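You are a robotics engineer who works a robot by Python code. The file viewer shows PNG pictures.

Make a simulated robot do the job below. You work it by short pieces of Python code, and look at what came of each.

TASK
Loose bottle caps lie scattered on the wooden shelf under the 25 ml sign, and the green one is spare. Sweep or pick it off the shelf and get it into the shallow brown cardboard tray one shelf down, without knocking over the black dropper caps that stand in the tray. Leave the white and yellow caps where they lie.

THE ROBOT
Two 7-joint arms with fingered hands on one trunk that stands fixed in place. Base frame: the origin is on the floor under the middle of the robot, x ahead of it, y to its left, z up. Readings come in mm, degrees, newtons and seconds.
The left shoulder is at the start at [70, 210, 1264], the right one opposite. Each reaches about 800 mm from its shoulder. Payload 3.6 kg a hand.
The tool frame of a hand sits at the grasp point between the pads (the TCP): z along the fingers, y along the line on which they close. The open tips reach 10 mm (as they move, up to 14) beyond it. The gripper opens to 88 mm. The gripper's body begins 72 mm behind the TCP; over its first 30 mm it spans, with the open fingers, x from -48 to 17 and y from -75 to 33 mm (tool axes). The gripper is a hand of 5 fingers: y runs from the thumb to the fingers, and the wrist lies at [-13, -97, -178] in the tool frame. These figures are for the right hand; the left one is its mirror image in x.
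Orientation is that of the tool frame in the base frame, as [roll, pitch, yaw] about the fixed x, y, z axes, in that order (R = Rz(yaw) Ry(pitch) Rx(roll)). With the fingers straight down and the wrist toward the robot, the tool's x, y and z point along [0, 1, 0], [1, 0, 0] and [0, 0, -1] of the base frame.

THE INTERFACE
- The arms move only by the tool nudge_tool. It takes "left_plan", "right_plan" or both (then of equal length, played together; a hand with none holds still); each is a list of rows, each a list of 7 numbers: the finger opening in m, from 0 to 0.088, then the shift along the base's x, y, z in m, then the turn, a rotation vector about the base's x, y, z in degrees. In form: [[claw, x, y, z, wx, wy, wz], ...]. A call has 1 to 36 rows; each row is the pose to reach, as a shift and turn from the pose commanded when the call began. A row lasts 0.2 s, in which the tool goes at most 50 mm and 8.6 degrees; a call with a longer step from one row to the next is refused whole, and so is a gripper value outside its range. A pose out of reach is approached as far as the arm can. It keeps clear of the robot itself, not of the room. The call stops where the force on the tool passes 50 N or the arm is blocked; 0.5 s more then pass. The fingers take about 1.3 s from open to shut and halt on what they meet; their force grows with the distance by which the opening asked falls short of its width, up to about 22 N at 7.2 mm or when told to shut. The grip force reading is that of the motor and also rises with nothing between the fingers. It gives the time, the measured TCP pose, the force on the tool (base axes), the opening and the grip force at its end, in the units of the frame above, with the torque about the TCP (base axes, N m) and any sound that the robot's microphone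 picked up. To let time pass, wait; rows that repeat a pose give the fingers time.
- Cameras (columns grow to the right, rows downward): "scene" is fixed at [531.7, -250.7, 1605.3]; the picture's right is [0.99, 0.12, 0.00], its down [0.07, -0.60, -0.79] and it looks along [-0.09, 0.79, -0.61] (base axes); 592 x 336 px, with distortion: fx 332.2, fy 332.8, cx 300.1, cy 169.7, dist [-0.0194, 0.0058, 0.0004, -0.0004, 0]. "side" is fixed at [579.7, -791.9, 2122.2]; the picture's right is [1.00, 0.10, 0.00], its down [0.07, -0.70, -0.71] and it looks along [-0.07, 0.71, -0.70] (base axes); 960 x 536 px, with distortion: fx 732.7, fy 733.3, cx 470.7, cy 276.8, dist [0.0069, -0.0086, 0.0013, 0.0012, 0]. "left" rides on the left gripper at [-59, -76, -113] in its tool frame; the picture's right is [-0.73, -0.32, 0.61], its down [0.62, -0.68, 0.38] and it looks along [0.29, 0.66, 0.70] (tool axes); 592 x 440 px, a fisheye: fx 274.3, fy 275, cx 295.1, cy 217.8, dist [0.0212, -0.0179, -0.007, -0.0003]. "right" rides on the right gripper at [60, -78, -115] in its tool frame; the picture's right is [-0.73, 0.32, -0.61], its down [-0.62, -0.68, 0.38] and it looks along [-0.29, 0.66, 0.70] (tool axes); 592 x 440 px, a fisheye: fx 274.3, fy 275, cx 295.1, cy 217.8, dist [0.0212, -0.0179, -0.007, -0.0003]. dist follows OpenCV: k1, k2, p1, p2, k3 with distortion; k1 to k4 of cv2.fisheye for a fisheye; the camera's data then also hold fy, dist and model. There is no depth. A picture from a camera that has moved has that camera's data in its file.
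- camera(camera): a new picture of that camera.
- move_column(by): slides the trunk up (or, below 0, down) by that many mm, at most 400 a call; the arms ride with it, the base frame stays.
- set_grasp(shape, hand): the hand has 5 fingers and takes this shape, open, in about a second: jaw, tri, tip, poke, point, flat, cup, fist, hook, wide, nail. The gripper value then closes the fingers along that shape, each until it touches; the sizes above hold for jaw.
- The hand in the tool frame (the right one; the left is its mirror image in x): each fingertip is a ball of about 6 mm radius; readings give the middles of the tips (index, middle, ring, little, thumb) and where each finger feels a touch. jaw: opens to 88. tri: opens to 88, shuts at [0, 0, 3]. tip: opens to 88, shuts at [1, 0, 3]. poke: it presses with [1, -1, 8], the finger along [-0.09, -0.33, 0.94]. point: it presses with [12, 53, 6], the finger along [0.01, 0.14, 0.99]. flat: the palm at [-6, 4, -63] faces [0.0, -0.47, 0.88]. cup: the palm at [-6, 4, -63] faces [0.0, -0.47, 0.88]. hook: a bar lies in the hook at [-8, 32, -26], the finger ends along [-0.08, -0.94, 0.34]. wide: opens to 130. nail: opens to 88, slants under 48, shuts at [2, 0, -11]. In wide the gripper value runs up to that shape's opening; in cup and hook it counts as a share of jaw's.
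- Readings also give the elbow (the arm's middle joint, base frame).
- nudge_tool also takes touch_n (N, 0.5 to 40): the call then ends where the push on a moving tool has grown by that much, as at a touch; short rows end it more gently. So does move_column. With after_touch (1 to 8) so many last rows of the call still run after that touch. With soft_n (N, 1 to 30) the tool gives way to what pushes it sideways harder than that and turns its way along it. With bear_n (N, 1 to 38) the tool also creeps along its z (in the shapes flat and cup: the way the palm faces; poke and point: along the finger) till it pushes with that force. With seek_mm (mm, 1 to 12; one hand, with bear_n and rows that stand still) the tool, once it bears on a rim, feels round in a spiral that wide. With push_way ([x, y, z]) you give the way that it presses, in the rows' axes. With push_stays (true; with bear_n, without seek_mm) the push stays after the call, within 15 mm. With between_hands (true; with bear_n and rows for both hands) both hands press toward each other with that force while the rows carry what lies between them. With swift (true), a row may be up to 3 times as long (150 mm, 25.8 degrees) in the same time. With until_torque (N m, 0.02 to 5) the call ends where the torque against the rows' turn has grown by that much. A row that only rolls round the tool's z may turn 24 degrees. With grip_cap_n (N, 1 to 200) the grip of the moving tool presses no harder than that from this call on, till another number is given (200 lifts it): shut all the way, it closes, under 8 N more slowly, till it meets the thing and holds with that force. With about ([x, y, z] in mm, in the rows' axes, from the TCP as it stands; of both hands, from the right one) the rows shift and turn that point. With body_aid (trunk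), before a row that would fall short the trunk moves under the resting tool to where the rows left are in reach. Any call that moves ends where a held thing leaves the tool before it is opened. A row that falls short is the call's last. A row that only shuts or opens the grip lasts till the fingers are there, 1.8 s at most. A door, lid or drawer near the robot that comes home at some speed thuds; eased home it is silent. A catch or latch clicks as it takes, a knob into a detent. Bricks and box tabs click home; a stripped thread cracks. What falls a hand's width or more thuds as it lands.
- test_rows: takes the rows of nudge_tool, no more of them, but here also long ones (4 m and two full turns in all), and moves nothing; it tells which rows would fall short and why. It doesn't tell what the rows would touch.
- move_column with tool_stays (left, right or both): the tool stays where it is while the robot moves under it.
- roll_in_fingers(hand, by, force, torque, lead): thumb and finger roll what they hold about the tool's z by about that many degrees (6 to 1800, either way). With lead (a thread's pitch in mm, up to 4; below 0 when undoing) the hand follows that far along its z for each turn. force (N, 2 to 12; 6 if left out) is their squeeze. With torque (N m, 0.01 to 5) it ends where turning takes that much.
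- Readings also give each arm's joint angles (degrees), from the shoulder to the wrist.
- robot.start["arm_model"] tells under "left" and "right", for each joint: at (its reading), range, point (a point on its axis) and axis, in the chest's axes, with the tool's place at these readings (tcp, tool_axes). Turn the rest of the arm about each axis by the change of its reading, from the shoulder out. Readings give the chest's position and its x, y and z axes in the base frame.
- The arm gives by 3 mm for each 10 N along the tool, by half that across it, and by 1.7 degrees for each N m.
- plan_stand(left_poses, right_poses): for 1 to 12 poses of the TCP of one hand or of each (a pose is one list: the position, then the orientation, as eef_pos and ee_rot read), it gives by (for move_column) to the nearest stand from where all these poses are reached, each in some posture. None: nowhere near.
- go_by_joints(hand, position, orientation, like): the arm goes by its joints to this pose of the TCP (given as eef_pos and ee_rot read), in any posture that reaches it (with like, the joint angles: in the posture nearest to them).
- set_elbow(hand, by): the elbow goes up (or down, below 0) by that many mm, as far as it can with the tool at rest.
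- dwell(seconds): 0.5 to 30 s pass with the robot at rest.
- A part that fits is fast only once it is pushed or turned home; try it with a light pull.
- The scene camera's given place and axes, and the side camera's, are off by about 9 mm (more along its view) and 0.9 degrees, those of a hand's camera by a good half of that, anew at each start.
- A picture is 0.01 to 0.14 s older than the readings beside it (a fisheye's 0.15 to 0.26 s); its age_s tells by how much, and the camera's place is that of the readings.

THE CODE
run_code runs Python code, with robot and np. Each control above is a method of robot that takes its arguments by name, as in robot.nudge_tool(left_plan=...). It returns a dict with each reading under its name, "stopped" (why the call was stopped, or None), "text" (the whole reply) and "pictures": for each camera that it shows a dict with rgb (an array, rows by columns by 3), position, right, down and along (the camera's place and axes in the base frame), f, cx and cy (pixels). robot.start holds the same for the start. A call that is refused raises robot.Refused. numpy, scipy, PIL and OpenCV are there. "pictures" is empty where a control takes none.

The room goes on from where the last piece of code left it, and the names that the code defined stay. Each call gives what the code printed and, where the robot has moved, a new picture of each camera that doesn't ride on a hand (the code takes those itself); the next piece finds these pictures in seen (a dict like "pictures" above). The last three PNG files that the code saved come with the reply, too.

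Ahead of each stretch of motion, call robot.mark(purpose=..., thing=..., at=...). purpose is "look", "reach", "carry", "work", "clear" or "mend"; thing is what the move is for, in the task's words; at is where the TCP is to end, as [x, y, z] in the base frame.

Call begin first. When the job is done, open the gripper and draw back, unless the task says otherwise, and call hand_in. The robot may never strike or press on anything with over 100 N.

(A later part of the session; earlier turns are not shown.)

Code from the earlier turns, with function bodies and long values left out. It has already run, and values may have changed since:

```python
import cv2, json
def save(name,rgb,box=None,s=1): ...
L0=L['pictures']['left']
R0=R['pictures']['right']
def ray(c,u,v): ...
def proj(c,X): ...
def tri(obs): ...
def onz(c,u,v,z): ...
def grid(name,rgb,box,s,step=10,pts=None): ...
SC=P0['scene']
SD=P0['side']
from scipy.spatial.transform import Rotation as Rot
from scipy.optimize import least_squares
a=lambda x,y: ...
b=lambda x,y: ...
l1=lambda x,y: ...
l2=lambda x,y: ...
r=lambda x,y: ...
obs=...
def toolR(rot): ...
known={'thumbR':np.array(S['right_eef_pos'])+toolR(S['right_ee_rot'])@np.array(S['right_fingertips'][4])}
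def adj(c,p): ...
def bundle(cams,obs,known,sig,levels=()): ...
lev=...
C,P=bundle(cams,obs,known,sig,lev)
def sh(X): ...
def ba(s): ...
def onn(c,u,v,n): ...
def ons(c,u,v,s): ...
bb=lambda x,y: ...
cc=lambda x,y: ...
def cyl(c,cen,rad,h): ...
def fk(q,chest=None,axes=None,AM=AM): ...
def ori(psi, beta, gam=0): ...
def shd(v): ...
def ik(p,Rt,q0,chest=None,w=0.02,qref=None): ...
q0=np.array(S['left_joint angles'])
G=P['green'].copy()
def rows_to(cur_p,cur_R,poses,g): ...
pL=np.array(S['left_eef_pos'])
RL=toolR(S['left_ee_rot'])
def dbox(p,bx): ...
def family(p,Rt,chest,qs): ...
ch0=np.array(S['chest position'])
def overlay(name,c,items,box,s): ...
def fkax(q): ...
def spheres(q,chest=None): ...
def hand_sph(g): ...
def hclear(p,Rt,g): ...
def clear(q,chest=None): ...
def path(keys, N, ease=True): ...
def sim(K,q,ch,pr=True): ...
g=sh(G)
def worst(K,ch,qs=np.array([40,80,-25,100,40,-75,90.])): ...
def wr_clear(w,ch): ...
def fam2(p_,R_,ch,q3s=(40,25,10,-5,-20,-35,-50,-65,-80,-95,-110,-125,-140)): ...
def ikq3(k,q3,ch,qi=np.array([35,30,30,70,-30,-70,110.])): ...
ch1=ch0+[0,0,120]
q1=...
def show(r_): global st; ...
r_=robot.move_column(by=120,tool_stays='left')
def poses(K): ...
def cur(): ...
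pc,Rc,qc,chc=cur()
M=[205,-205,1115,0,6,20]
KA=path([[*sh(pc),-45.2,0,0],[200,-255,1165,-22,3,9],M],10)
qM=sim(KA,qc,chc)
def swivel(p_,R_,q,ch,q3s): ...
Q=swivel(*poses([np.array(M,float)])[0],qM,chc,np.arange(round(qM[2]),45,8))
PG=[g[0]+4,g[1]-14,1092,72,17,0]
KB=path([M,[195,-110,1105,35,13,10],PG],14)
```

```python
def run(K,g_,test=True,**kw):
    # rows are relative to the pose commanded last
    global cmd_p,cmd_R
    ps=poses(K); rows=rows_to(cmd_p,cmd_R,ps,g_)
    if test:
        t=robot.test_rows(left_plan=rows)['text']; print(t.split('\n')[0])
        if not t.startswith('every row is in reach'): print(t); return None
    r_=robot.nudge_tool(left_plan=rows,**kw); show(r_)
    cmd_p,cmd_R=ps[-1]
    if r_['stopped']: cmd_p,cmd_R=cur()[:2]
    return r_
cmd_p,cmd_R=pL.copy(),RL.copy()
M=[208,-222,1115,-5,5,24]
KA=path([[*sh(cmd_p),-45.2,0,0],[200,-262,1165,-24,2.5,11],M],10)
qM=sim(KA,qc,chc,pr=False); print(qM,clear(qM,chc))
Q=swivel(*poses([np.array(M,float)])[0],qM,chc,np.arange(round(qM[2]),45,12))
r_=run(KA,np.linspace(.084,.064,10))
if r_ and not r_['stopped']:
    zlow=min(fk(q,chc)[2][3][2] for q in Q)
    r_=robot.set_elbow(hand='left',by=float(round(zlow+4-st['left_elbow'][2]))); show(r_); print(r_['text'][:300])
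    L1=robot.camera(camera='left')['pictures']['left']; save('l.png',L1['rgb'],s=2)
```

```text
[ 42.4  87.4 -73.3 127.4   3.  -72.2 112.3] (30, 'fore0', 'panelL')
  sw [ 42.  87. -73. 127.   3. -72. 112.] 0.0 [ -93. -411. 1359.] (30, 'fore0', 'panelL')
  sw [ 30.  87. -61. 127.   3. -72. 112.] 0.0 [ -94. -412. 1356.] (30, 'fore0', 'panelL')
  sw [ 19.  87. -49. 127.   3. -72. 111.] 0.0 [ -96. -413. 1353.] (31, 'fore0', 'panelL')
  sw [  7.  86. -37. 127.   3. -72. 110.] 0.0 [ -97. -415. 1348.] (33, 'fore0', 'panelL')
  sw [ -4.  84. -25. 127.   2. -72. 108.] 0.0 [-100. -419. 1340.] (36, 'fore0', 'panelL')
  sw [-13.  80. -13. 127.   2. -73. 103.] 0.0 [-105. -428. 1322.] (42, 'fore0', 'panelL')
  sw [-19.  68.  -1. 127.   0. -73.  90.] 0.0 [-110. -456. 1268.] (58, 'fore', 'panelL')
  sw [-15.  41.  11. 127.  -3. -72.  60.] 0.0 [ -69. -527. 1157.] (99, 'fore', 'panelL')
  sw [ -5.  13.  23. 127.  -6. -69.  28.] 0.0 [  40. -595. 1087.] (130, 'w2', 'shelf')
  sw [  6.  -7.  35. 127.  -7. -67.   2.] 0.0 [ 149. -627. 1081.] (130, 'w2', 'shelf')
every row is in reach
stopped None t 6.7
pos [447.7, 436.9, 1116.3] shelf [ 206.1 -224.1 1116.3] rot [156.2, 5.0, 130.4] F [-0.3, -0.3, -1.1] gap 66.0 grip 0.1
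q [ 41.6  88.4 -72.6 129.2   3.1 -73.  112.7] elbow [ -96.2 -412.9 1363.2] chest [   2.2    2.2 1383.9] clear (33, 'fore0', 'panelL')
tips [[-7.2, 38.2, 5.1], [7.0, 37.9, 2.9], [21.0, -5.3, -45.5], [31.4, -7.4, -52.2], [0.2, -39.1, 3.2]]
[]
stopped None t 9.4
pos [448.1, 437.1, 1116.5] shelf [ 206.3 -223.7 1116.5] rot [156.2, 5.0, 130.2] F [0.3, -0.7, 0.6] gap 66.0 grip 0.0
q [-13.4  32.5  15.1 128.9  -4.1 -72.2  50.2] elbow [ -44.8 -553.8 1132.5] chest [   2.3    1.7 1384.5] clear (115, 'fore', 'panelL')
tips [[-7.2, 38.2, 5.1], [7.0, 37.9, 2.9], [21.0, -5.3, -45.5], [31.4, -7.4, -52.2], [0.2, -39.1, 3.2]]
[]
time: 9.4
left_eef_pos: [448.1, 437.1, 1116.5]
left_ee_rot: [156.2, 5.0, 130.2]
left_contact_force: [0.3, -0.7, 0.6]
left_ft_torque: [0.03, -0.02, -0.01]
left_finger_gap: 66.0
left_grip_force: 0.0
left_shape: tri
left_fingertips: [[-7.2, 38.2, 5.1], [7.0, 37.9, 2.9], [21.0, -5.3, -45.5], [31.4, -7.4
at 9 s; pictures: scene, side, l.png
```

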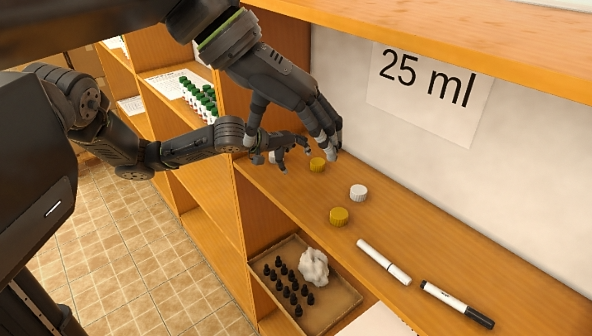

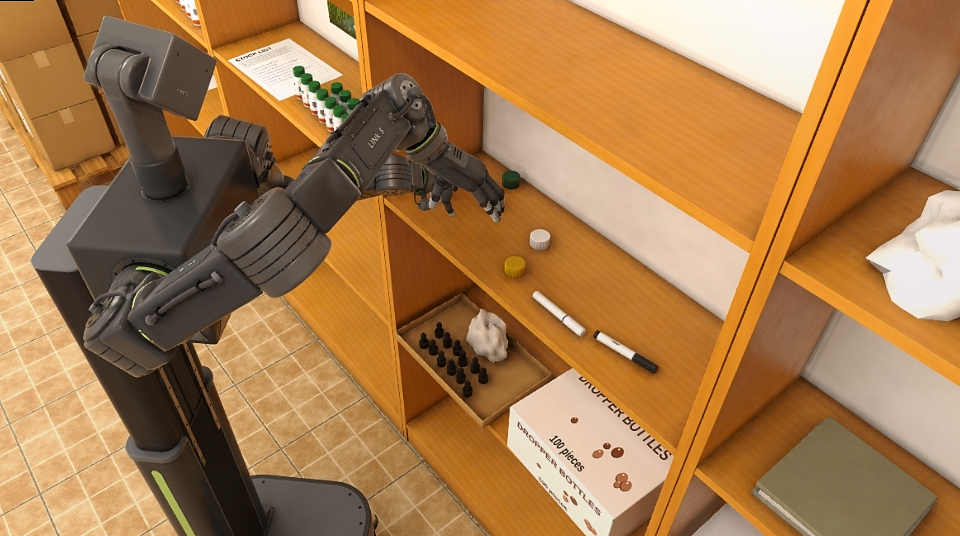

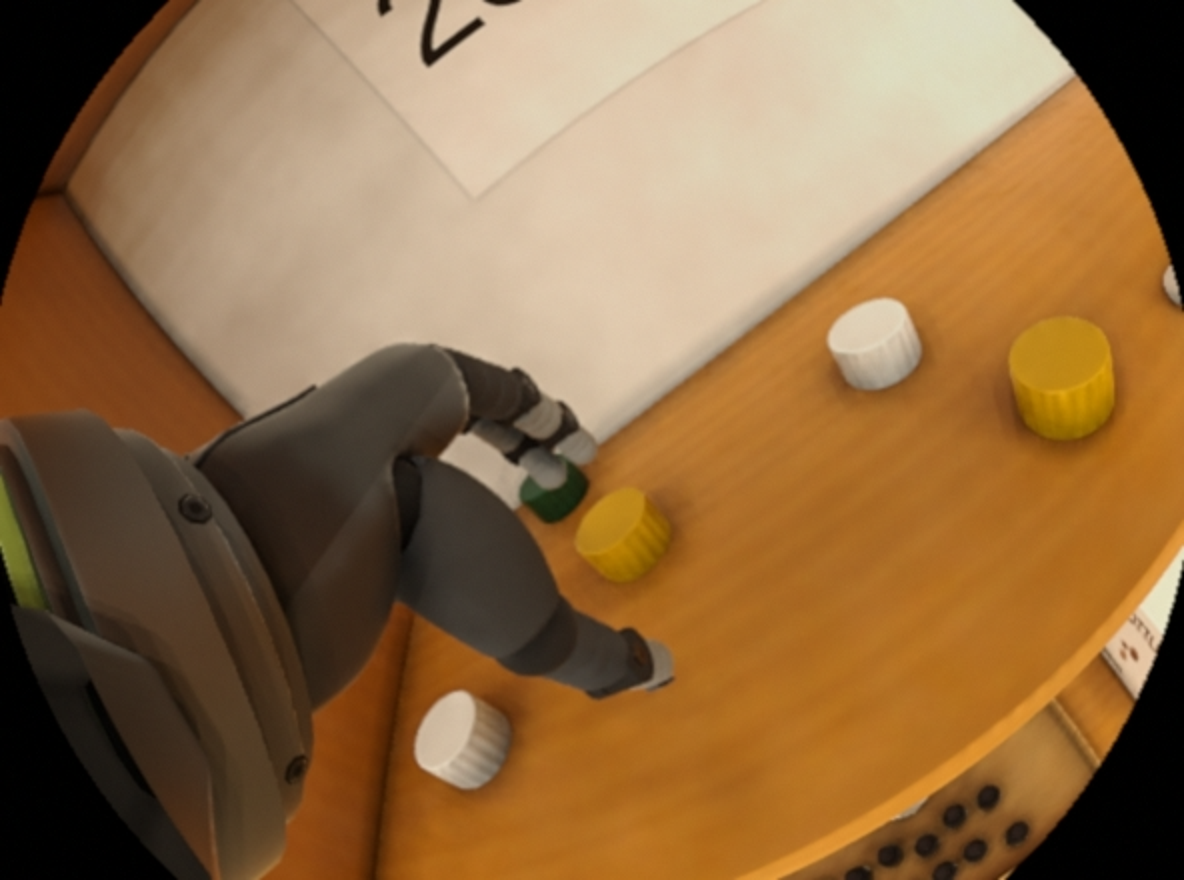

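```python
# the left camera's mounting correction, kept in the camera's own axes
def camR(c): return np.column_stack([c['right'],c['down'],c['along']])
dRl=np.linalg.inv(camR(L0))@camR(C['L0']); dpl=np.linalg.inv(camR(L0))@(C['L0']['position']-L0['position'])
def fixL(c):
    d=dict(c);Rm=camR(c); d['position']=c['position']+Rm@dpl; Rn=Rm@dRl; d['right'],d['down'],d['along']=Rn.T; return d
P['white2']=onz(C['L0'],*l2(448,619)[1:],1046)
c1=fixL(L1); pts=[]
for k in('green','yel1','white1','yel2','white2'): pts+=cyl(c1,P[k],21 if k=='green' else 22,23)
pts+=[proj(c1,ba([s_,0,1034.5])) for s_ in range(0,800,20)]
grid('a.png',L1['rgb'],(180,120,592,420),3,20,pts)
pc,Rc,qc,chc=cur()
KB=path([M,[198,-118,1105,33,13,12],PG],14)
qB=sim(KB,qc,chc); sim(path([PG,[g[0],g[1],1053,72,17,0]],3),qB,chc)
print(robot.test_rows(left_plan=rows_to(cmd_p,cmd_R,poses(list(KB)+[[g[0],g[1],1053,72,17,0]]),.06))['text'])
```

```text
[ 208.  -216.8 1114.6   -3.4    5.4   23.5] [-11.  32.  14. 126.  -5. -72.  51.] 0.0 [ -36. -546. 1128.] (112, 'fore', 'panelL')
[ 207.7 -203.7 1113.6    0.8    6.5   22.1] [ -7.  31.  13. 123.  -6. -75.  52.] 0.0 [ -21. -536. 1125.] (109, 'fore', 'panelL')
[ 206.7 -184.2 1112.     7.3    8.1   20.1] [ -1.  30.  12. 118.  -8. -79.  54.] 0.0 [   1. -522. 1122.] (106, 'fore', 'panelL')
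[ 205.  -164.7 1110.3   14.2    9.6   17.9] [  6.  22.  16. 113. -14. -80.  49.] 0.1 [  54. -524. 1107.] (123, 'fore', 'panelL')
[ 202.8 -146.5 1108.4   21.    11.    15.7] [ 14.  15.  21. 107. -21. -80.  46.] 0.0 [ 104. -522. 1105.] (119, 'fore', 'shelf')
[ 200.1 -129.5 1106.5   27.9   12.2   13.6] [ 20.  11.  24. 102. -27. -80.  47.] 0.0 [ 137. -513. 1112.] (114, 'fore', 'shelf')
[ 197.1 -114.  1104.5   34.8   13.3   11.4] [ 25.   9.  27.  96. -33. -80.  50.] 0.0 [ 161. -501. 1123.] (110, 'fore', 'shelf')
[ 192.2  -99.4 1102.3   41.8   14.2    9.3] [ 30.   9.  29.  89. -38. -80.  54.] 0.0 [ 179. -488. 1136.] (108, 'fore0', 'shelf')
[ 185.2  -85.7 1100.1   48.7   15.     7.1] [ 35.   9.  32.  83. -42. -80.  59.] 0.0 [ 191. -474. 1151.] (108, 'fore0', 'shelf')
[ 176.4  -72.8 1097.8   55.7   15.8    5. ] [ 39.   9.  34.  77. -46. -80.  64.] 0.0 [ 198. -459. 1166.] (106, 'w2', 'wall')
[ 166.6  -61.4 1095.4   62.4   16.4    2.9] [ 43.  11.  37.  71. -49. -80.  70.] 0.0 [ 202. -445. 1181.] (89, 'w2', 'wall')
[ 158.6  -53.5 1093.6   67.5   16.7    1.4] [ 46.  12.  38.  66. -52. -80.  74.] 0.0 [ 203. -434. 1193.] (77, 'w2', 'wall')
[ 153.4  -48.9 1092.5   70.7   16.9    0.4] [ 47.  13.  40.  63. -53. -80.  77.] 0.0 [ 203. -427. 1201.] (70, 'w2', 'wall')
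[ 151.3  -47.1 1092.    72.    17.     0. ] [ 48.  13.  40.  62. -54. -80.  78.] 0.0 [ 203. -425. 1204.] (67, 'w2', 'wall')
[ 150.   -42.7 1079.8   72.    17.     0. ] [ 48.  14.  40.  58. -53. -79.  80.] 0.0 [ 199. -422. 1205.] (63, 'w2', 'wall')
[ 148.3  -36.9 1063.5   72.    17.     0. ] [ 48.  15.  40.  54. -53. -76.  82.] 0.0 [ 194. -418. 1207.] (57, 'w2', 'wall')
[ 147.3  -33.1 1053.    72.    17.     0. ] [ 49.  16.  40.  50. -54. -74.  84.] 0.0 [ 190. -415. 1210.] (53, 'w2', 'wall')
every row is in reach
left fingertips at the last pose, as now bent (base frame): [[528.0, 650.0, 1053.0], [516.0, 644.0, 1050.0], [512.0, 592.0, 1093.0], [502.0, 586.0, 1095.0], [557.0, 579.0, 1052.0]]
at 9 s; pictures: scene, side, a.png
```

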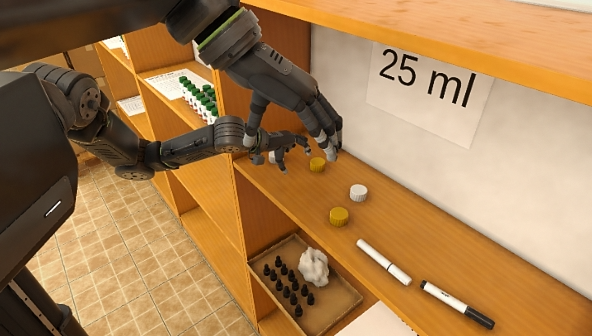

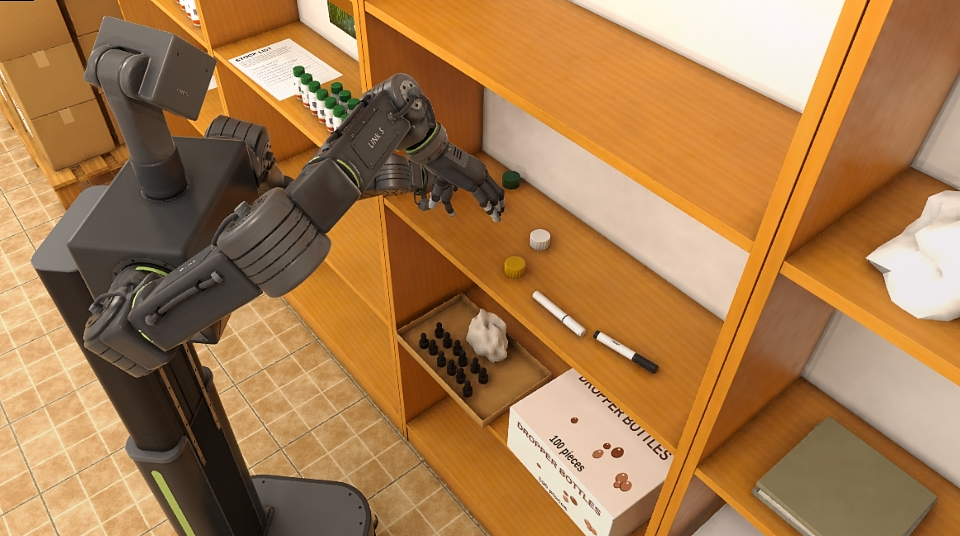

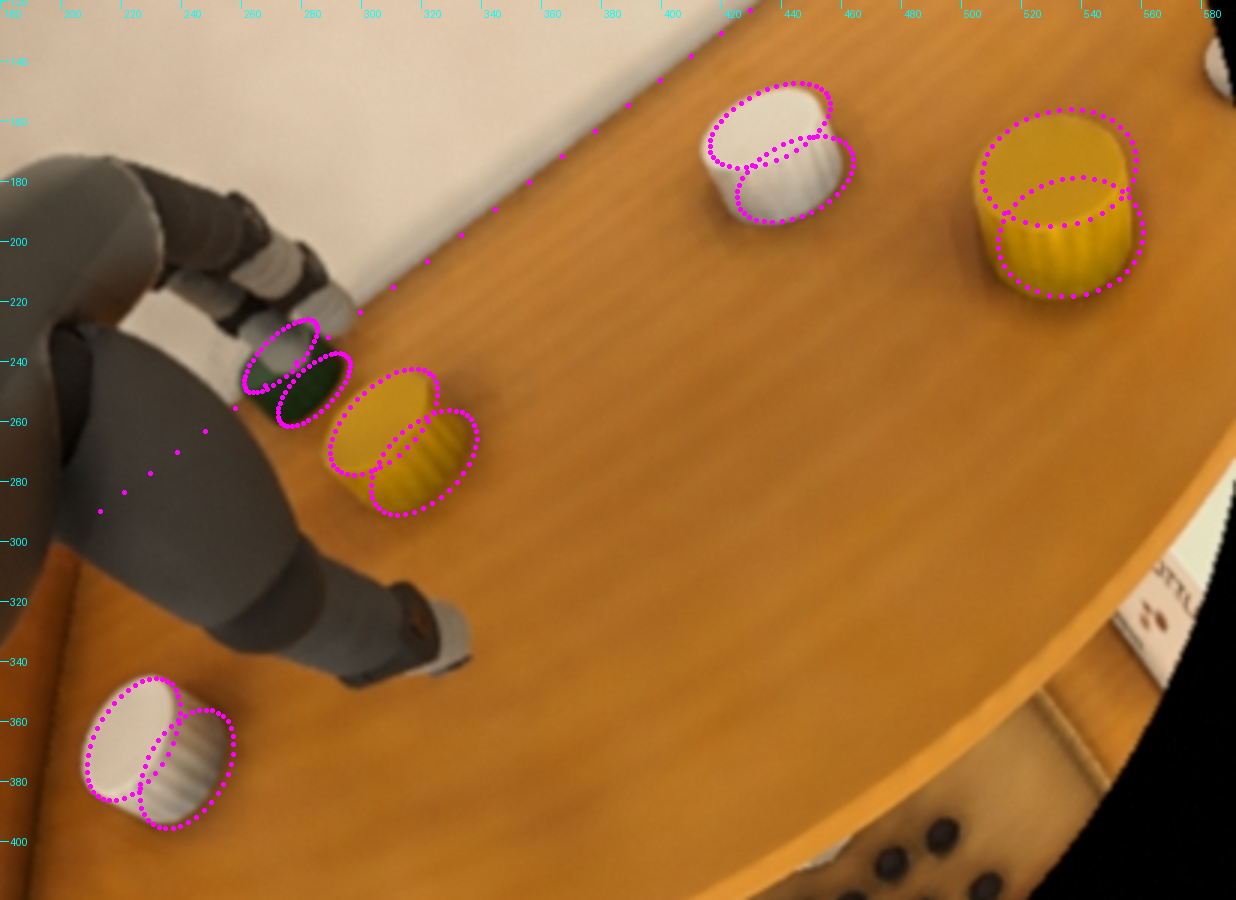

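```python
KB=path([M,[198,-130,1106,36,12,20],PG],15)
qB=sim(KB,qc,chc)
print([hclear(p_,R_,64) for p_,R_ in poses(KB[-4:])])
r_=run(KB,np.linspace(.064,.060,15))
L2=robot.camera(camera='left')['pictures']['left']
c2=fixL(L2); pts=[]
for k in('green','yel1','white2'): pts+=cyl(c2,P[k],21 if k=='green' else 22,23)
pts+=[proj(c2,ba([s_,0,1034.5])) for s_ in range(0,300,10)]
grid('a.png',L2['rgb'],(180,120,592,440),3,20,pts)
save('l.png',L2['rgb'],s=2)
```

```text
[ 208.  -218.4 1114.8   -3.4    5.3   24. ] [-11.  32.  14. 127.  -6. -72.  51.] 0.0 [ -37. -548. 1128.] (115, 'fore', 'panelL')
[ 207.8 -209.1 1114.1    0.8    6.1   23.9] [ -8.  31.  13. 125.  -9. -75.  53.] 0.0 [ -22. -543. 1122.] (116, 'fore', 'panelL')
[ 207.  -194.7 1112.9    7.3    7.2   23.6] [ -4.  29.  11. 121. -14. -78.  56.] 0.0 [  -0. -535. 1117.] (119, 'fore', 'panelL')
[ 205.5 -179.1 1111.5   14.2    8.4   23. ] [  2.  25.  11. 116. -19. -80.  57.] 0.0 [  30. -530. 1110.] (124, 'w2', 'shelf')
[ 203.6 -163.8 1109.9   21.1    9.6   22.3] [  8.  18.  14. 112. -27. -80.  54.] 0.0 [  76. -533. 1101.] (124, 'w2', 'shelf')
[ 201.3 -148.7 1108.3   27.8   10.7   21.3] [ 13.  13.  17. 106. -33. -80.  55.] 0.0 [ 110. -529. 1102.] (117, 'fore', 'shelf')
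[ 198.7 -133.9 1106.5   34.3   11.7   20.3] [ 18.  10.  19. 100. -39. -80.  58.] 0.0 [ 138. -520. 1109.] (111, 'fore', 'shelf')
[ 195.3 -119.3 1104.6   40.7   12.7   18.9] [ 23.   9.  21.  94. -44. -80.  61.] 0.0 [ 161. -509. 1119.] (107, 'fore', 'shelf')
[ 189.9 -104.9 1102.5   47.    13.6   16.6] [ 29.   7.  25.  88. -49. -80.  64.] 0.0 [ 181. -496. 1132.] (105, 'fore', 'shelf')
[ 182.6  -90.8 1100.3   53.1   14.5   13.5] [ 34.   7.  29.  82. -51. -80.  67.] 0.0 [ 196. -481. 1147.] (106, 'fore', 'shelf')
[ 173.9  -76.9 1097.8   59.2   15.4    9.8] [ 39.   8.  33.  76. -53. -80.  70.] 0.0 [ 205. -464. 1165.] (108, 'fore0', 'shelf')
[ 164.9  -64.3 1095.5   64.6   16.1    5.9] [ 43.   9.  36.  70. -54. -80.  73.] 0.0 [ 208. -448. 1181.] (92, 'w2', 'wall')
[ 157.7  -55.1 1093.6   68.6   16.6    2.8] [ 46.  11.  38.  65. -54. -80.  75.] 0.0 [ 206. -435. 1194.] (79, 'w2', 'wall')
[ 153.1  -49.4 1092.5   71.    16.9    0.8] [ 47.  12.  40.  63. -54. -80.  77.] 0.0 [ 204. -428. 1201.] (71, 'w2', 'wall')
[ 151.3  -47.1 1092.    72.    17.     0. ] [ 48.  13.  40.  62. -54. -80.  78.] 0.0 [ 203. -425. 1204.] (67, 'w2', 'wall')
[(38, 'itip'), (30, 'itip'), (26, 'itip'), (24, 'itip')]
every row is in reach
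stopped None t 13.0
pos [533.0, 600.1, 1093.3] shelf [ 151.6  -48.2 1093.3] rot [-179.8, 17.2, -152.9] F [0.1, 0.2, -0.5] gap 60.4 grip 0.1
q [ 50.3   9.   46.9  64.5 -59.9 -77.6  74. ] elbow [ 222.6 -427.6 1206.2] chest [   3.8    1.  1386.2] clear (72, 'w2', 'wall')
tips [[-7.4, 36.3, 2.9], [7.2, 36.4, 3.4], [22.0, -5.9, -47.4], [29.7, -7.0, -52.3], [1.2, -36.7, 2.9]]
[]
at 13 s; pictures: scene, side, a.png, l.png
```

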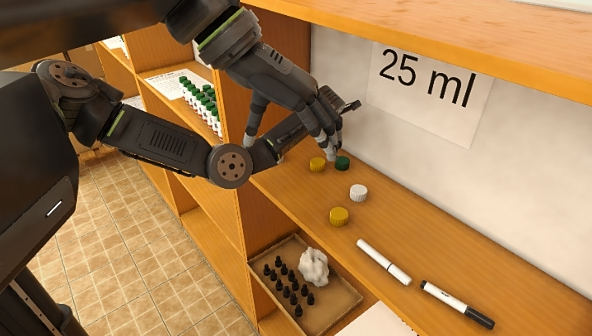

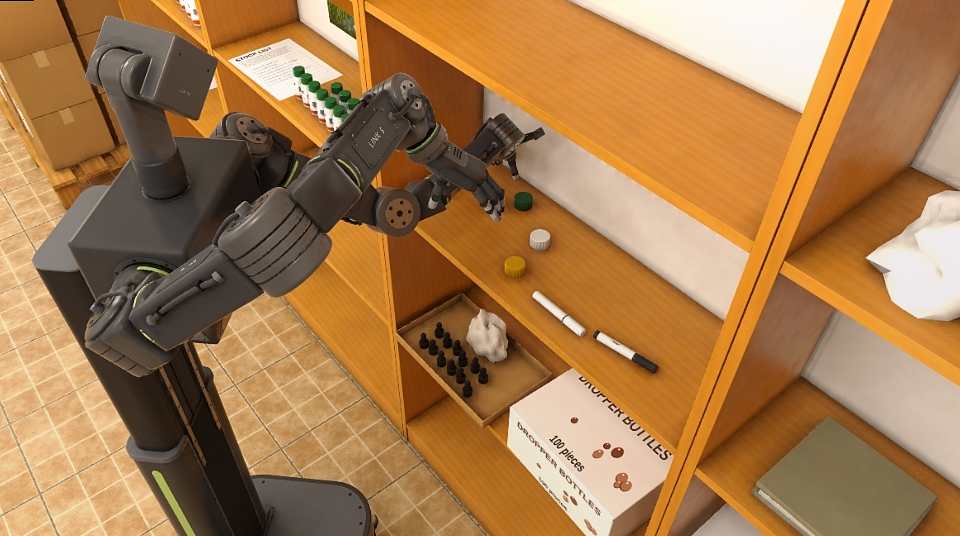

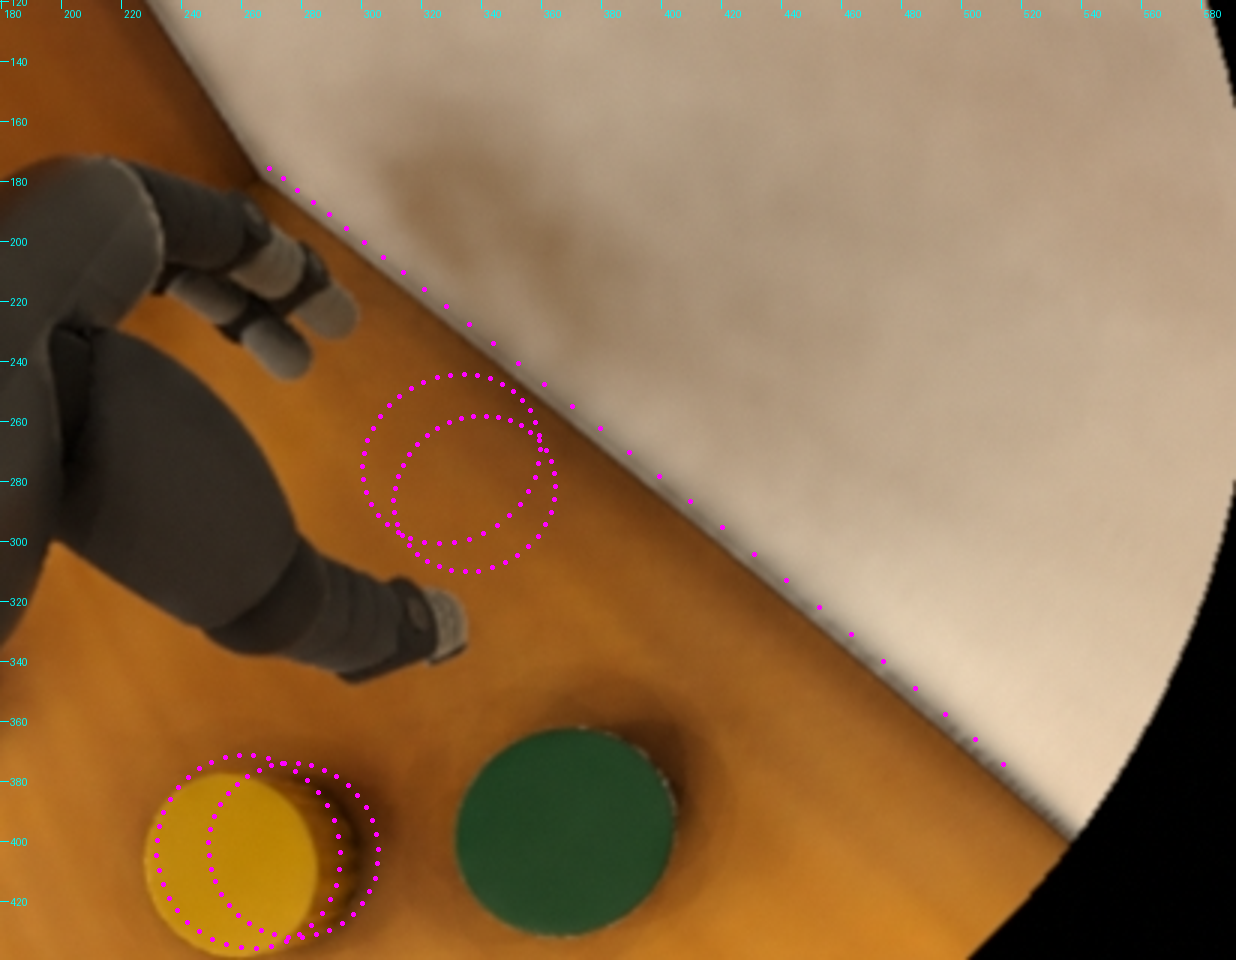

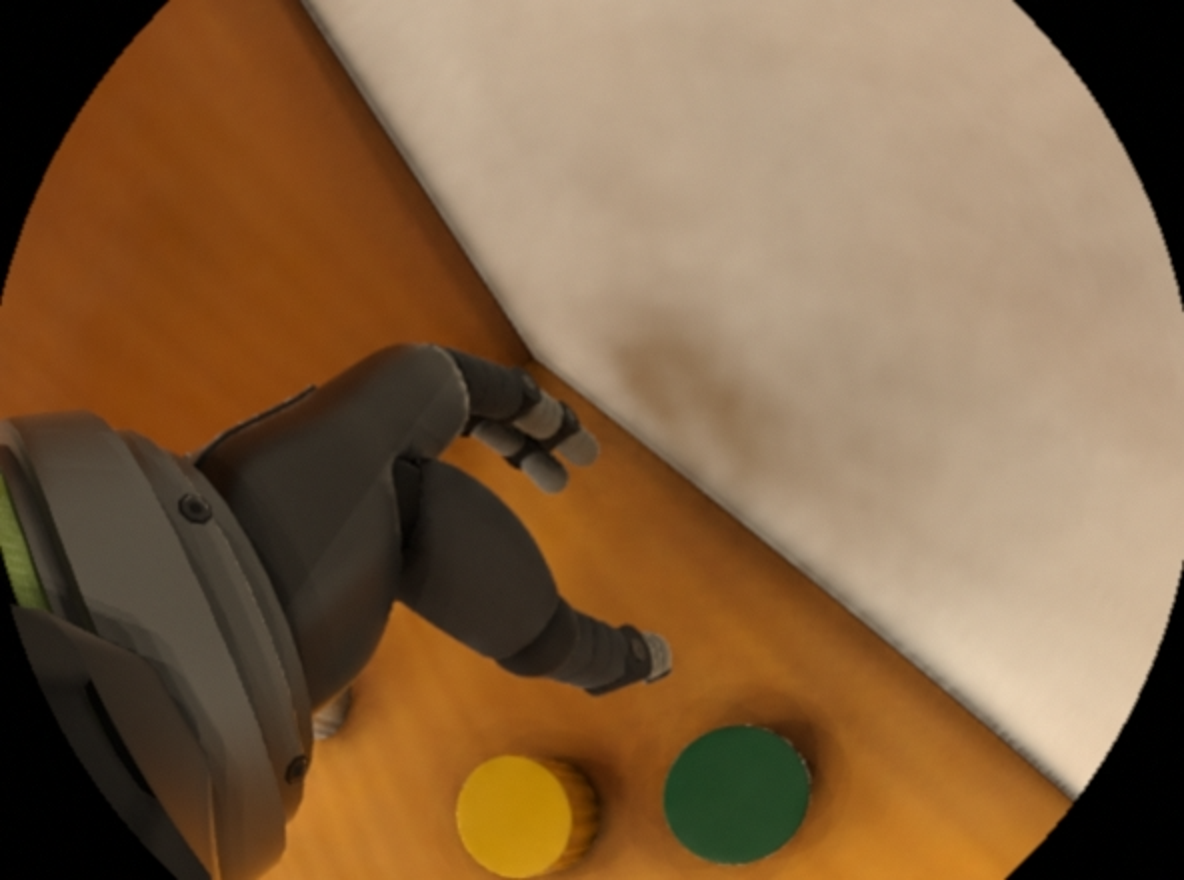

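```python
import time
def blob(c,col,box=None):
    im=np.asarray(c['rgb']).astype(int); R_,G_,B_=im[...,0],im[...,1],im[...,2]
    m=((G_>R_+8)&(G_>B_+5)&(G_<140)) if col=='g' else None
    if box is not None:
        mm=np.zeros_like(m); mm[box[1]:box[3],box[0]:box[2]]=True; m&=mm
    n,lab,stt,cen=cv2.connectedComponentsWithStats(m.astype(np.uint8)); i=1+stt[1:,4].argmax()
    return cen[i],stt[i],lab==i
def fixF(c,name):
    d=dict(C[name]); d['rgb']=c['rgb']; return d
for i in range(2):
    L3=robot.camera(camera='left'); tt=L3.get('time'); L3=L3['pictures']['left']; S3=robot.camera(camera='side')['pictures']['side']; C3=robot.camera(camera='scene')['pictures']['scene']
    bl=blob(L3,'g');bs=blob(S3,'g',(480,160,570,240));bc=blob(C3,'g',(300,130,400,200))
    print(tt,bl[:2],bs[:2],bc[:2])
c3=fixL(L3)
print('left',sh(onz(c3,*bl[0],1057.5)),'side',sh(onz(C['SD'],*bs[0],1046)),'scene',sh(onz(C['SC'],*bc[0],1046)))
print('yellow top, left cam',sh(onz(c3,513/2-.5,816/2-.5,1057.5)), 'was', sh(P['yel1']))
grid('a.png',S3['rgb'],(440,100,580,290),7,20)
grid('b.png',C3['rgb'],(260,80,400,240),7,20,cyl(C['SC'],P['yel1'],22,23)+cyl(C['SC'],P['white1'],22,23))
```

```text
None (array([367.8, 396.9]), array([ 332,  364,   72,   67, 3768], dtype=int32)) (array([522.2, 199.9]), array([515, 193,  17,  16, 205], dtype=int32)) (array([341.4, 162.3]), array([336, 157,  13,  12, 120], dtype=int32))
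None (array([367.7, 396.9]), array([ 332,  364,   72,   67, 3772], dtype=int32)) (array([522.2, 200. ]), array([515, 193,  17,  17, 207], dtype=int32)) (array([341.4, 162.1]), array([336, 157,  13,  12, 113], dtype=int32))
left [ 225.   -70.2 1057.5] side [ 222.2  -63.9 1046. ] scene [ 223.   -63.7 1046. ]
yellow top, left cam [ 186.4 -129.3 1057.5] was [ 186.2 -125.  1045.9]
at 13 s; pictures: a.png, b.png
```

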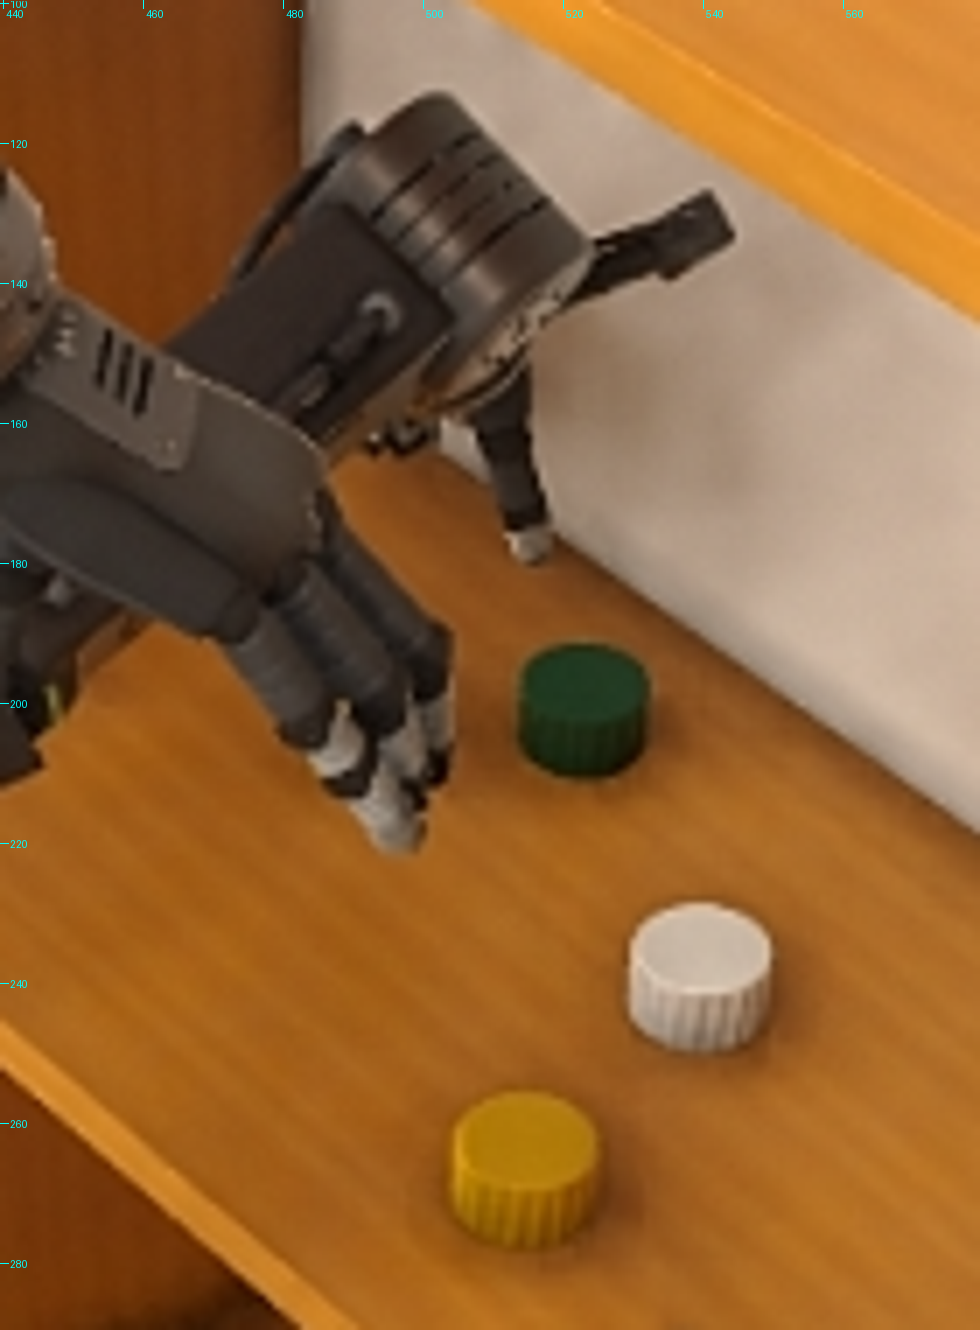

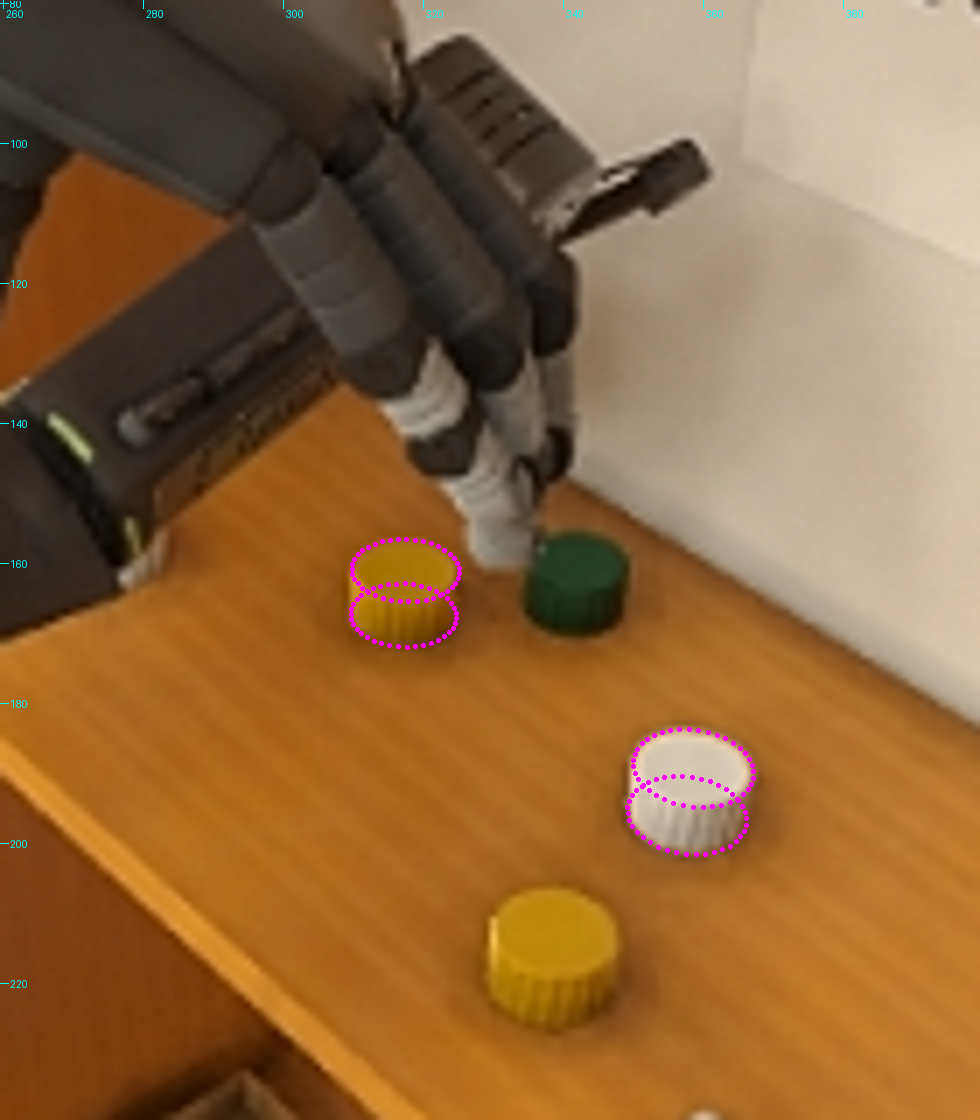

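```python
l0=lambda n,x,y:(n,x/2-.5,y/2-.5)
a3=lambda n,x,y:(n,180+x/3-.5,120+y/3-.5)
obs2={k:list(v) for k,v in obs.items()}
obs2['white2']=[l2(448,619),a3('L1',157,750)]
obs2['yel1']+=[a3('L1',399,442),a3('L3',251,864)]
obs2['white1']+=[a3('L1',772,155)]
obs2['yel2']+=[a3('L1',1054,204)]
obs2['cornerL']+=[a3('L3',262,179)]
obs2['green2']=[('L3',*bl[0]),('SD',440+584/7-.5,100+710/7-.5),('SC',260+576/7-.5,80+583/7-.5)]
obs2['thumbL']=[('SD',440+530/7-.5,100+543/7-.5)]
pc,Rc,qc,chc=cur()
known2=dict(known); known2['thumbL']=pc+Rc@np.array(st['left_fingertips'][4])
P['green2']=ba([224,-67,1046]);P['thumbL']=known2['thumbL']
tipobs=[(np.array([-7.4,36.3,2.9]),a3('L3',331,312)[1:]),(np.array([7.2,36.4,3.4]),a3('L3',287,355)[1:])]
Ls={'L0':L0,'L1':L1,'L3':L3}
pn=list(obs2)
def mountfix(c,m):
    d=dict(c);Rm=camR(c); d['position']=c['position']+Rm@m[:3]; Rn=Rm@Rot.from_rotvec(np.radians(m[3:6])).as_matrix(); d['right'],d['down'],d['along']=Rn.T; return d
def un(x):
    Cc={'SC':adj(SC,x[0:6]),'SD':adj(SD,x[6:12]),'R0':adj(R0,x[12:18])}
    for i,(n,c_) in enumerate(Ls.items()): Cc[n]=adj(mountfix(c_,x[18:24]),x[24+6*i:30+6*i])
    return Cc,{k:x[42+3*j:45+3*j] for j,k in enumerate(pn)}
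lev2=[(['green','yel1','white1','yel2','white2','green2'],.5)]+lev[1:]
def f(x):
    Cc,Q=un(x); res=list(x[:42]/np.array(([6]*3+[.55]*3)*2+([3]*3+[.33]*3)*2+([.7]*3+[.15]*3)*3))
    for k in pn:
        for n,u,v in obs2[k]: res+=list((proj(Cc[n],Q[k])-[u,v])/(0.5 if n in('SC','SD') else .8))
        if k in known2: res+=list((Q[k]-known2[k])/2.5)
    for t_,uv in tipobs: res+=list((proj(mountfix(L3,x[18:24]),pc+Rc@t_)-uv)/2)
    for g_,sg in lev2:
        z=np.array([Q[k][2] for k in g_]); res+=list((z-z.mean())/sg)
    return np.array(res)
s=least_squares(f,np.concatenate([np.zeros(42)]+[P[k] for k in pn]),loss='soft_l1'); C2,P2=un(s.x); mnt=s.x[18:24]
print(np.round(s.x[:42].reshape(-1,6),2).tolist())
for k in pn: print(k,sh(P2[k]),[round(float(np.linalg.norm(proj(C2[n],P2[k])-[u,v])),1) for n,u,v in obs2[k]])
g2=sh(P2['green2'])
for psi,beta,gam in[(50,6,0),(45,8,0),(55,10,0),(40,5,3)]:
    Kc=path([PG,[g2[0]-8,g2[1]+2,1085,psi+3,beta+1,gam],[g2[0],g2[1],1051,psi,beta,gam]],6)
    print(psi,beta); sim(Kc,qc,chc); print(hclear(*poses(Kc[-1:])[0],60))
```

```text
[[2.15, -4.86, 9.98, 0.4, 0.04, -0.74], [-0.16, 2.57, -2.92, -0.61, -0.43, 0.34], [-2.35, 0.12, -0.3, -0.09, 0.27, -0.29], [0.48, -3.83, -12.57, 0.08, -0.11, -0.17], [0.19, 0.16, -0.37, 0.0, -0.02, 0.04], [-0.4, -0.55, 0.2, -0.02, 0.03, -0.01], [0.08, 0.25, 0.1, 0.06, 0.0, 0.0]]
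green [ 148.5  -37.2 1050.3] [0.1, 0.1]
yel1 [ 187.8 -129.  1050.4] [0.2, 0.3, 0.5, 0.4, 0.2]
white1 [ 346.6 -128.8 1050.3] [0.1, 0.1, 0.4, 0.3, 0.4]
yel2 [ 376.3 -228.3 1050.2] [0.1, 0.5, 0.1, 0.1, 0.5]
penring [ 544.9 -249.2 1051.1] [0.5, 0.4, 0.1, 0.3]
pen2end [ 611.3 -227.7 1047.3] [0.0, 0.1, 0.2, 0.2]
cornerL [  -0.2   -2.  1037.4] [0.2, 0.2, 0.6, 0.2]
cornerR [ 872.4   -2.4 1037.7] [0.3, 0.2]
trayFL [  17.1 -315.1  584. ] [0.7, 0.1, 1.3]
trayFR [ 391.4 -317.9  583.7] [0.1, 0.1, 0.3]
trayBL [ 18.7 -82.5 583.9] [0.5, 0.3]
trayBR [391.8 -83.7 583.9] [0.2, 0.2]
boxFLtop [ 469.9 -303.6  718.2] [0.4, 0.9, 0.9]
boxFRtop [ 803.4 -323.5  724. ] [0.6, 0.5]
dF6 [ 288.7 -283.1  576.3] [0.2, 0.1, 0.3, 0.3]
dB6 [ 281.5 -224.3  576.3] [0.1, 0.1, 0.1, 0.0]
dF1 [  88.4 -274.5  576.4] [0.1, 0.0, 0.1, 0.3]
dB1 [  84.7 -218.5  576.4] [0.1, 0.2, 0.2, 0.1]
thumbR [ 458.7 -494.2 1288.9] [0.1, 0.1]
white2 [  76.9 -197.6 1050.2] [0.6, 0.4]
green2 [ 226.7  -69.5 1050.3] [0.2, 0.2, 0.2]
thumbL [ 186.6  -59.6 1090.4] [0.0]
50 6
[ 165.   -51.4 1091.9   68.3   14.9    0. ] [ 51.   9.  46.  62. -59. -77.  72.] 0.0 [ 225. -430. 1213.] (70, 'w2', 'wall')
[ 189.   -58.8 1090.8   61.8   11.3    0. ] [ 51.   7.  45.  62. -59. -78.  66.] 0.0 [ 233. -434. 1213.] (75, 'w2', 'wall')
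[ 207.2  -64.3 1088.5   56.6    8.6    0. ] [ 51.   6.  43.  62. -58. -79.  61.] 0.0 [ 239. -437. 1213.] (78, 'w2', 'wall')
[ 219.   -67.6 1084.8   52.9    7.     0. ] [ 51.   6.  43.  62. -57. -78.  58.] 0.0 [ 242. -440. 1213.] (81, 'w2', 'wall')
[ 225.4  -69.2 1063.2   50.6    6.1    0. ] [ 50.   5.  43.  60. -56. -76.  59.] 0.0 [ 240. -443. 1207.] (82, 'w2', 'wall')
[ 226.7  -69.5 1051.    50.     6.     0. ] [ 49.   6.  43.  58. -56. -74.  60.] 0.0 [ 237. -444. 1204.] (83, 'w2', 'wall')
(28, 'iPIP')
45 8
[ 164.3  -51.2 1091.9   67.4   15.5    0. ] [ 50.   9.  46.  63. -59. -77.  71.] 0.0 [ 225. -432. 1210.] (72, 'w2', 'wall')
[ 187.1  -58.2 1091.    59.4   12.8    0. ] [ 50.   7.  45.  66. -56. -77.  63.] 0.0 [ 232. -439. 1206.] (79, 'w2', 'wall')
[ 204.9  -63.6 1088.9   53.    10.7    0. ] [ 49.   6.  44.  67. -54. -76.  57.] 0.0 [ 237. -444. 1203.] (84, 'w2', 'wall')
[ 217.5  -67.2 1085.5   48.4    9.1    0. ] [ 49.   5.  43.  67. -53. -76.  53.] 0.0 [ 239. -448. 1202.] (87, 'w2', 'wall')
[ 224.9  -69.1 1064.7   45.7    8.2    0. ] [ 47.   5.  43.  65. -52. -74.  52.] 0.0 [ 237. -452. 1196.] (88, 'w2', 'wall')
[ 226.7  -69.5 1051.    45.     8.     0. ] [ 47.   5.  43.  63. -51. -72.  53.] 0.0 [ 235. -453. 1193.] (89, 'w2', 'wall')
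(27, 'iPIP')
55 10
[ 166.3  -51.7 1091.8   69.1   15.7    0. ] [ 51.   9.  46.  63. -60. -77.  73.] 0.0 [ 226. -431. 1212.] (72, 'w2', 'wall')
[ 192.2  -59.7 1090.5   64.1   13.5    0. ] [ 51.   6.  45.  63. -59. -78.  69.] 0.0 [ 236. -438. 1211.] (79, 'w2', 'wall')
[ 210.9  -65.3 1087.7   60.1   11.8    0. ] [ 51.   5.  44.  64. -59. -78.  66.] 0.0 [ 243. -443. 1210.] (84, 'w2', 'wall')
[ 220.9  -68.1 1082.3   57.3   10.7    0. ] [ 50.   4.  43.  63. -58. -77.  64.] 0.0 [ 245. -446. 1208.] (86, 'w2', 'wall')
[ 226.1  -69.4 1061.3   55.5   10.1    0. ] [ 49.   4.  43.  61. -57. -75.  65.] 0.0 [ 242. -448. 1203.] (87, 'w2', 'wall')
[ 226.7  -69.5 1051.    55.    10.     0. ] [ 48.   5.  43.  60. -57. -74.  65.] 0.0 [ 240. -449. 1200.] (87, 'w2', 'wall')
(33, 'iPIP')
40 5
[ 163.3  -50.9 1091.9   66.7   14.9    0.7] [ 50.   9.  46.  63. -59. -77.  70.] 0.0 [ 224. -431. 1210.] (71, 'w2', 'wall')
[ 184.7  -57.6 1091.1   57.3   11.3    1.8] [ 49.   7.  44.  65. -56. -76.  61.] 0.0 [ 230. -439. 1205.] (78, 'w2', 'wall')
[ 202.1  -62.8 1089.3   49.8    8.5    2.6] [ 48.   6.  42.  67. -55. -76.  54.] 0.0 [ 234. -445. 1201.] (84, 'w2', 'wall')
[ 215.5  -66.7 1086.2   44.3    6.4    3. ] [ 48.   5.  41.  67. -53. -75.  49.] 0.0 [ 237. -450. 1197.] (88, 'w2', 'wall')
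[ 224.2  -68.9 1067.    40.9    5.3    3. ] [ 46.   5.  41.  66. -52. -73.  48.] 0.0 [ 235. -454. 1192.] (90, 'w2', 'wall')
[ 226.7  -69.5 1051.    40.     5.     3. ] [ 45.   5.  41.  64. -52. -71.  49.] 0.0 [ 233. -456. 1188.] (91, 'w2', 'wall')
(25, 'iPIP')
at 13 s; pictures: none, as the robot has not moved
```

```python
GR=[226,-69.5,1053,48,6,0]
robot.mark(purpose='reach',thing='green bottle cap',at=[float(x) for x in ba(GR[:3]).round()])
PG2=[225,-69,1079,48.5,6,0]
Kc=path([PG,[200,-62,1090,57,10,0],PG2],6)
r_=run(Kc,np.linspace(.060,.064,6))
L4=robot.camera(camera='left')['pictures']['left']
c4=mountfix(L4,mnt); pts=cyl(c4,P2['green2'],21,23)+cyl(c4,P2['yel1'],22,23)
grid('a.png',L4['rgb'],(180,140,480,440),4,20,pts)
b4=blob(L4,'g'); print(b4[:2],sh(onz(c4,*b4[0],1051)),sh(onz(fixL(L4),*b4[0],1047)))
```

```text
every row is in reach
stopped None t 14.6
pos [569.2, 532.3, 1079.3] shelf [ 225.1  -70.8 1079.3] rot [-179.9, 6.0, -176.3] F [0.5, -0.6, -0.2] gap 63.9 grip 0.0
q [ 51.9   1.8  47.7  65.2 -60.1 -74.8  51.4] elbow [ 256.8 -450.2 1211.3] chest [   3.9    0.7 1385. ] clear (89, 'w2', 'wall')
tips [[-6.6, 36.5, 3.1], [7.4, 39.4, 3.0], [22.0, -5.9, -47.4], [29.7, -7.0, -52.3], [0.4, -38.2, 3.5]]
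[]
(array([320.9, 285.1]), array([ 292,  254,   59,   63, 2803], dtype=int32)) [ 226.2  -69.2 1051. ] [ 223.3  -70.9 1047. ]
at 15 s; pictures: scene, side, a.png
```

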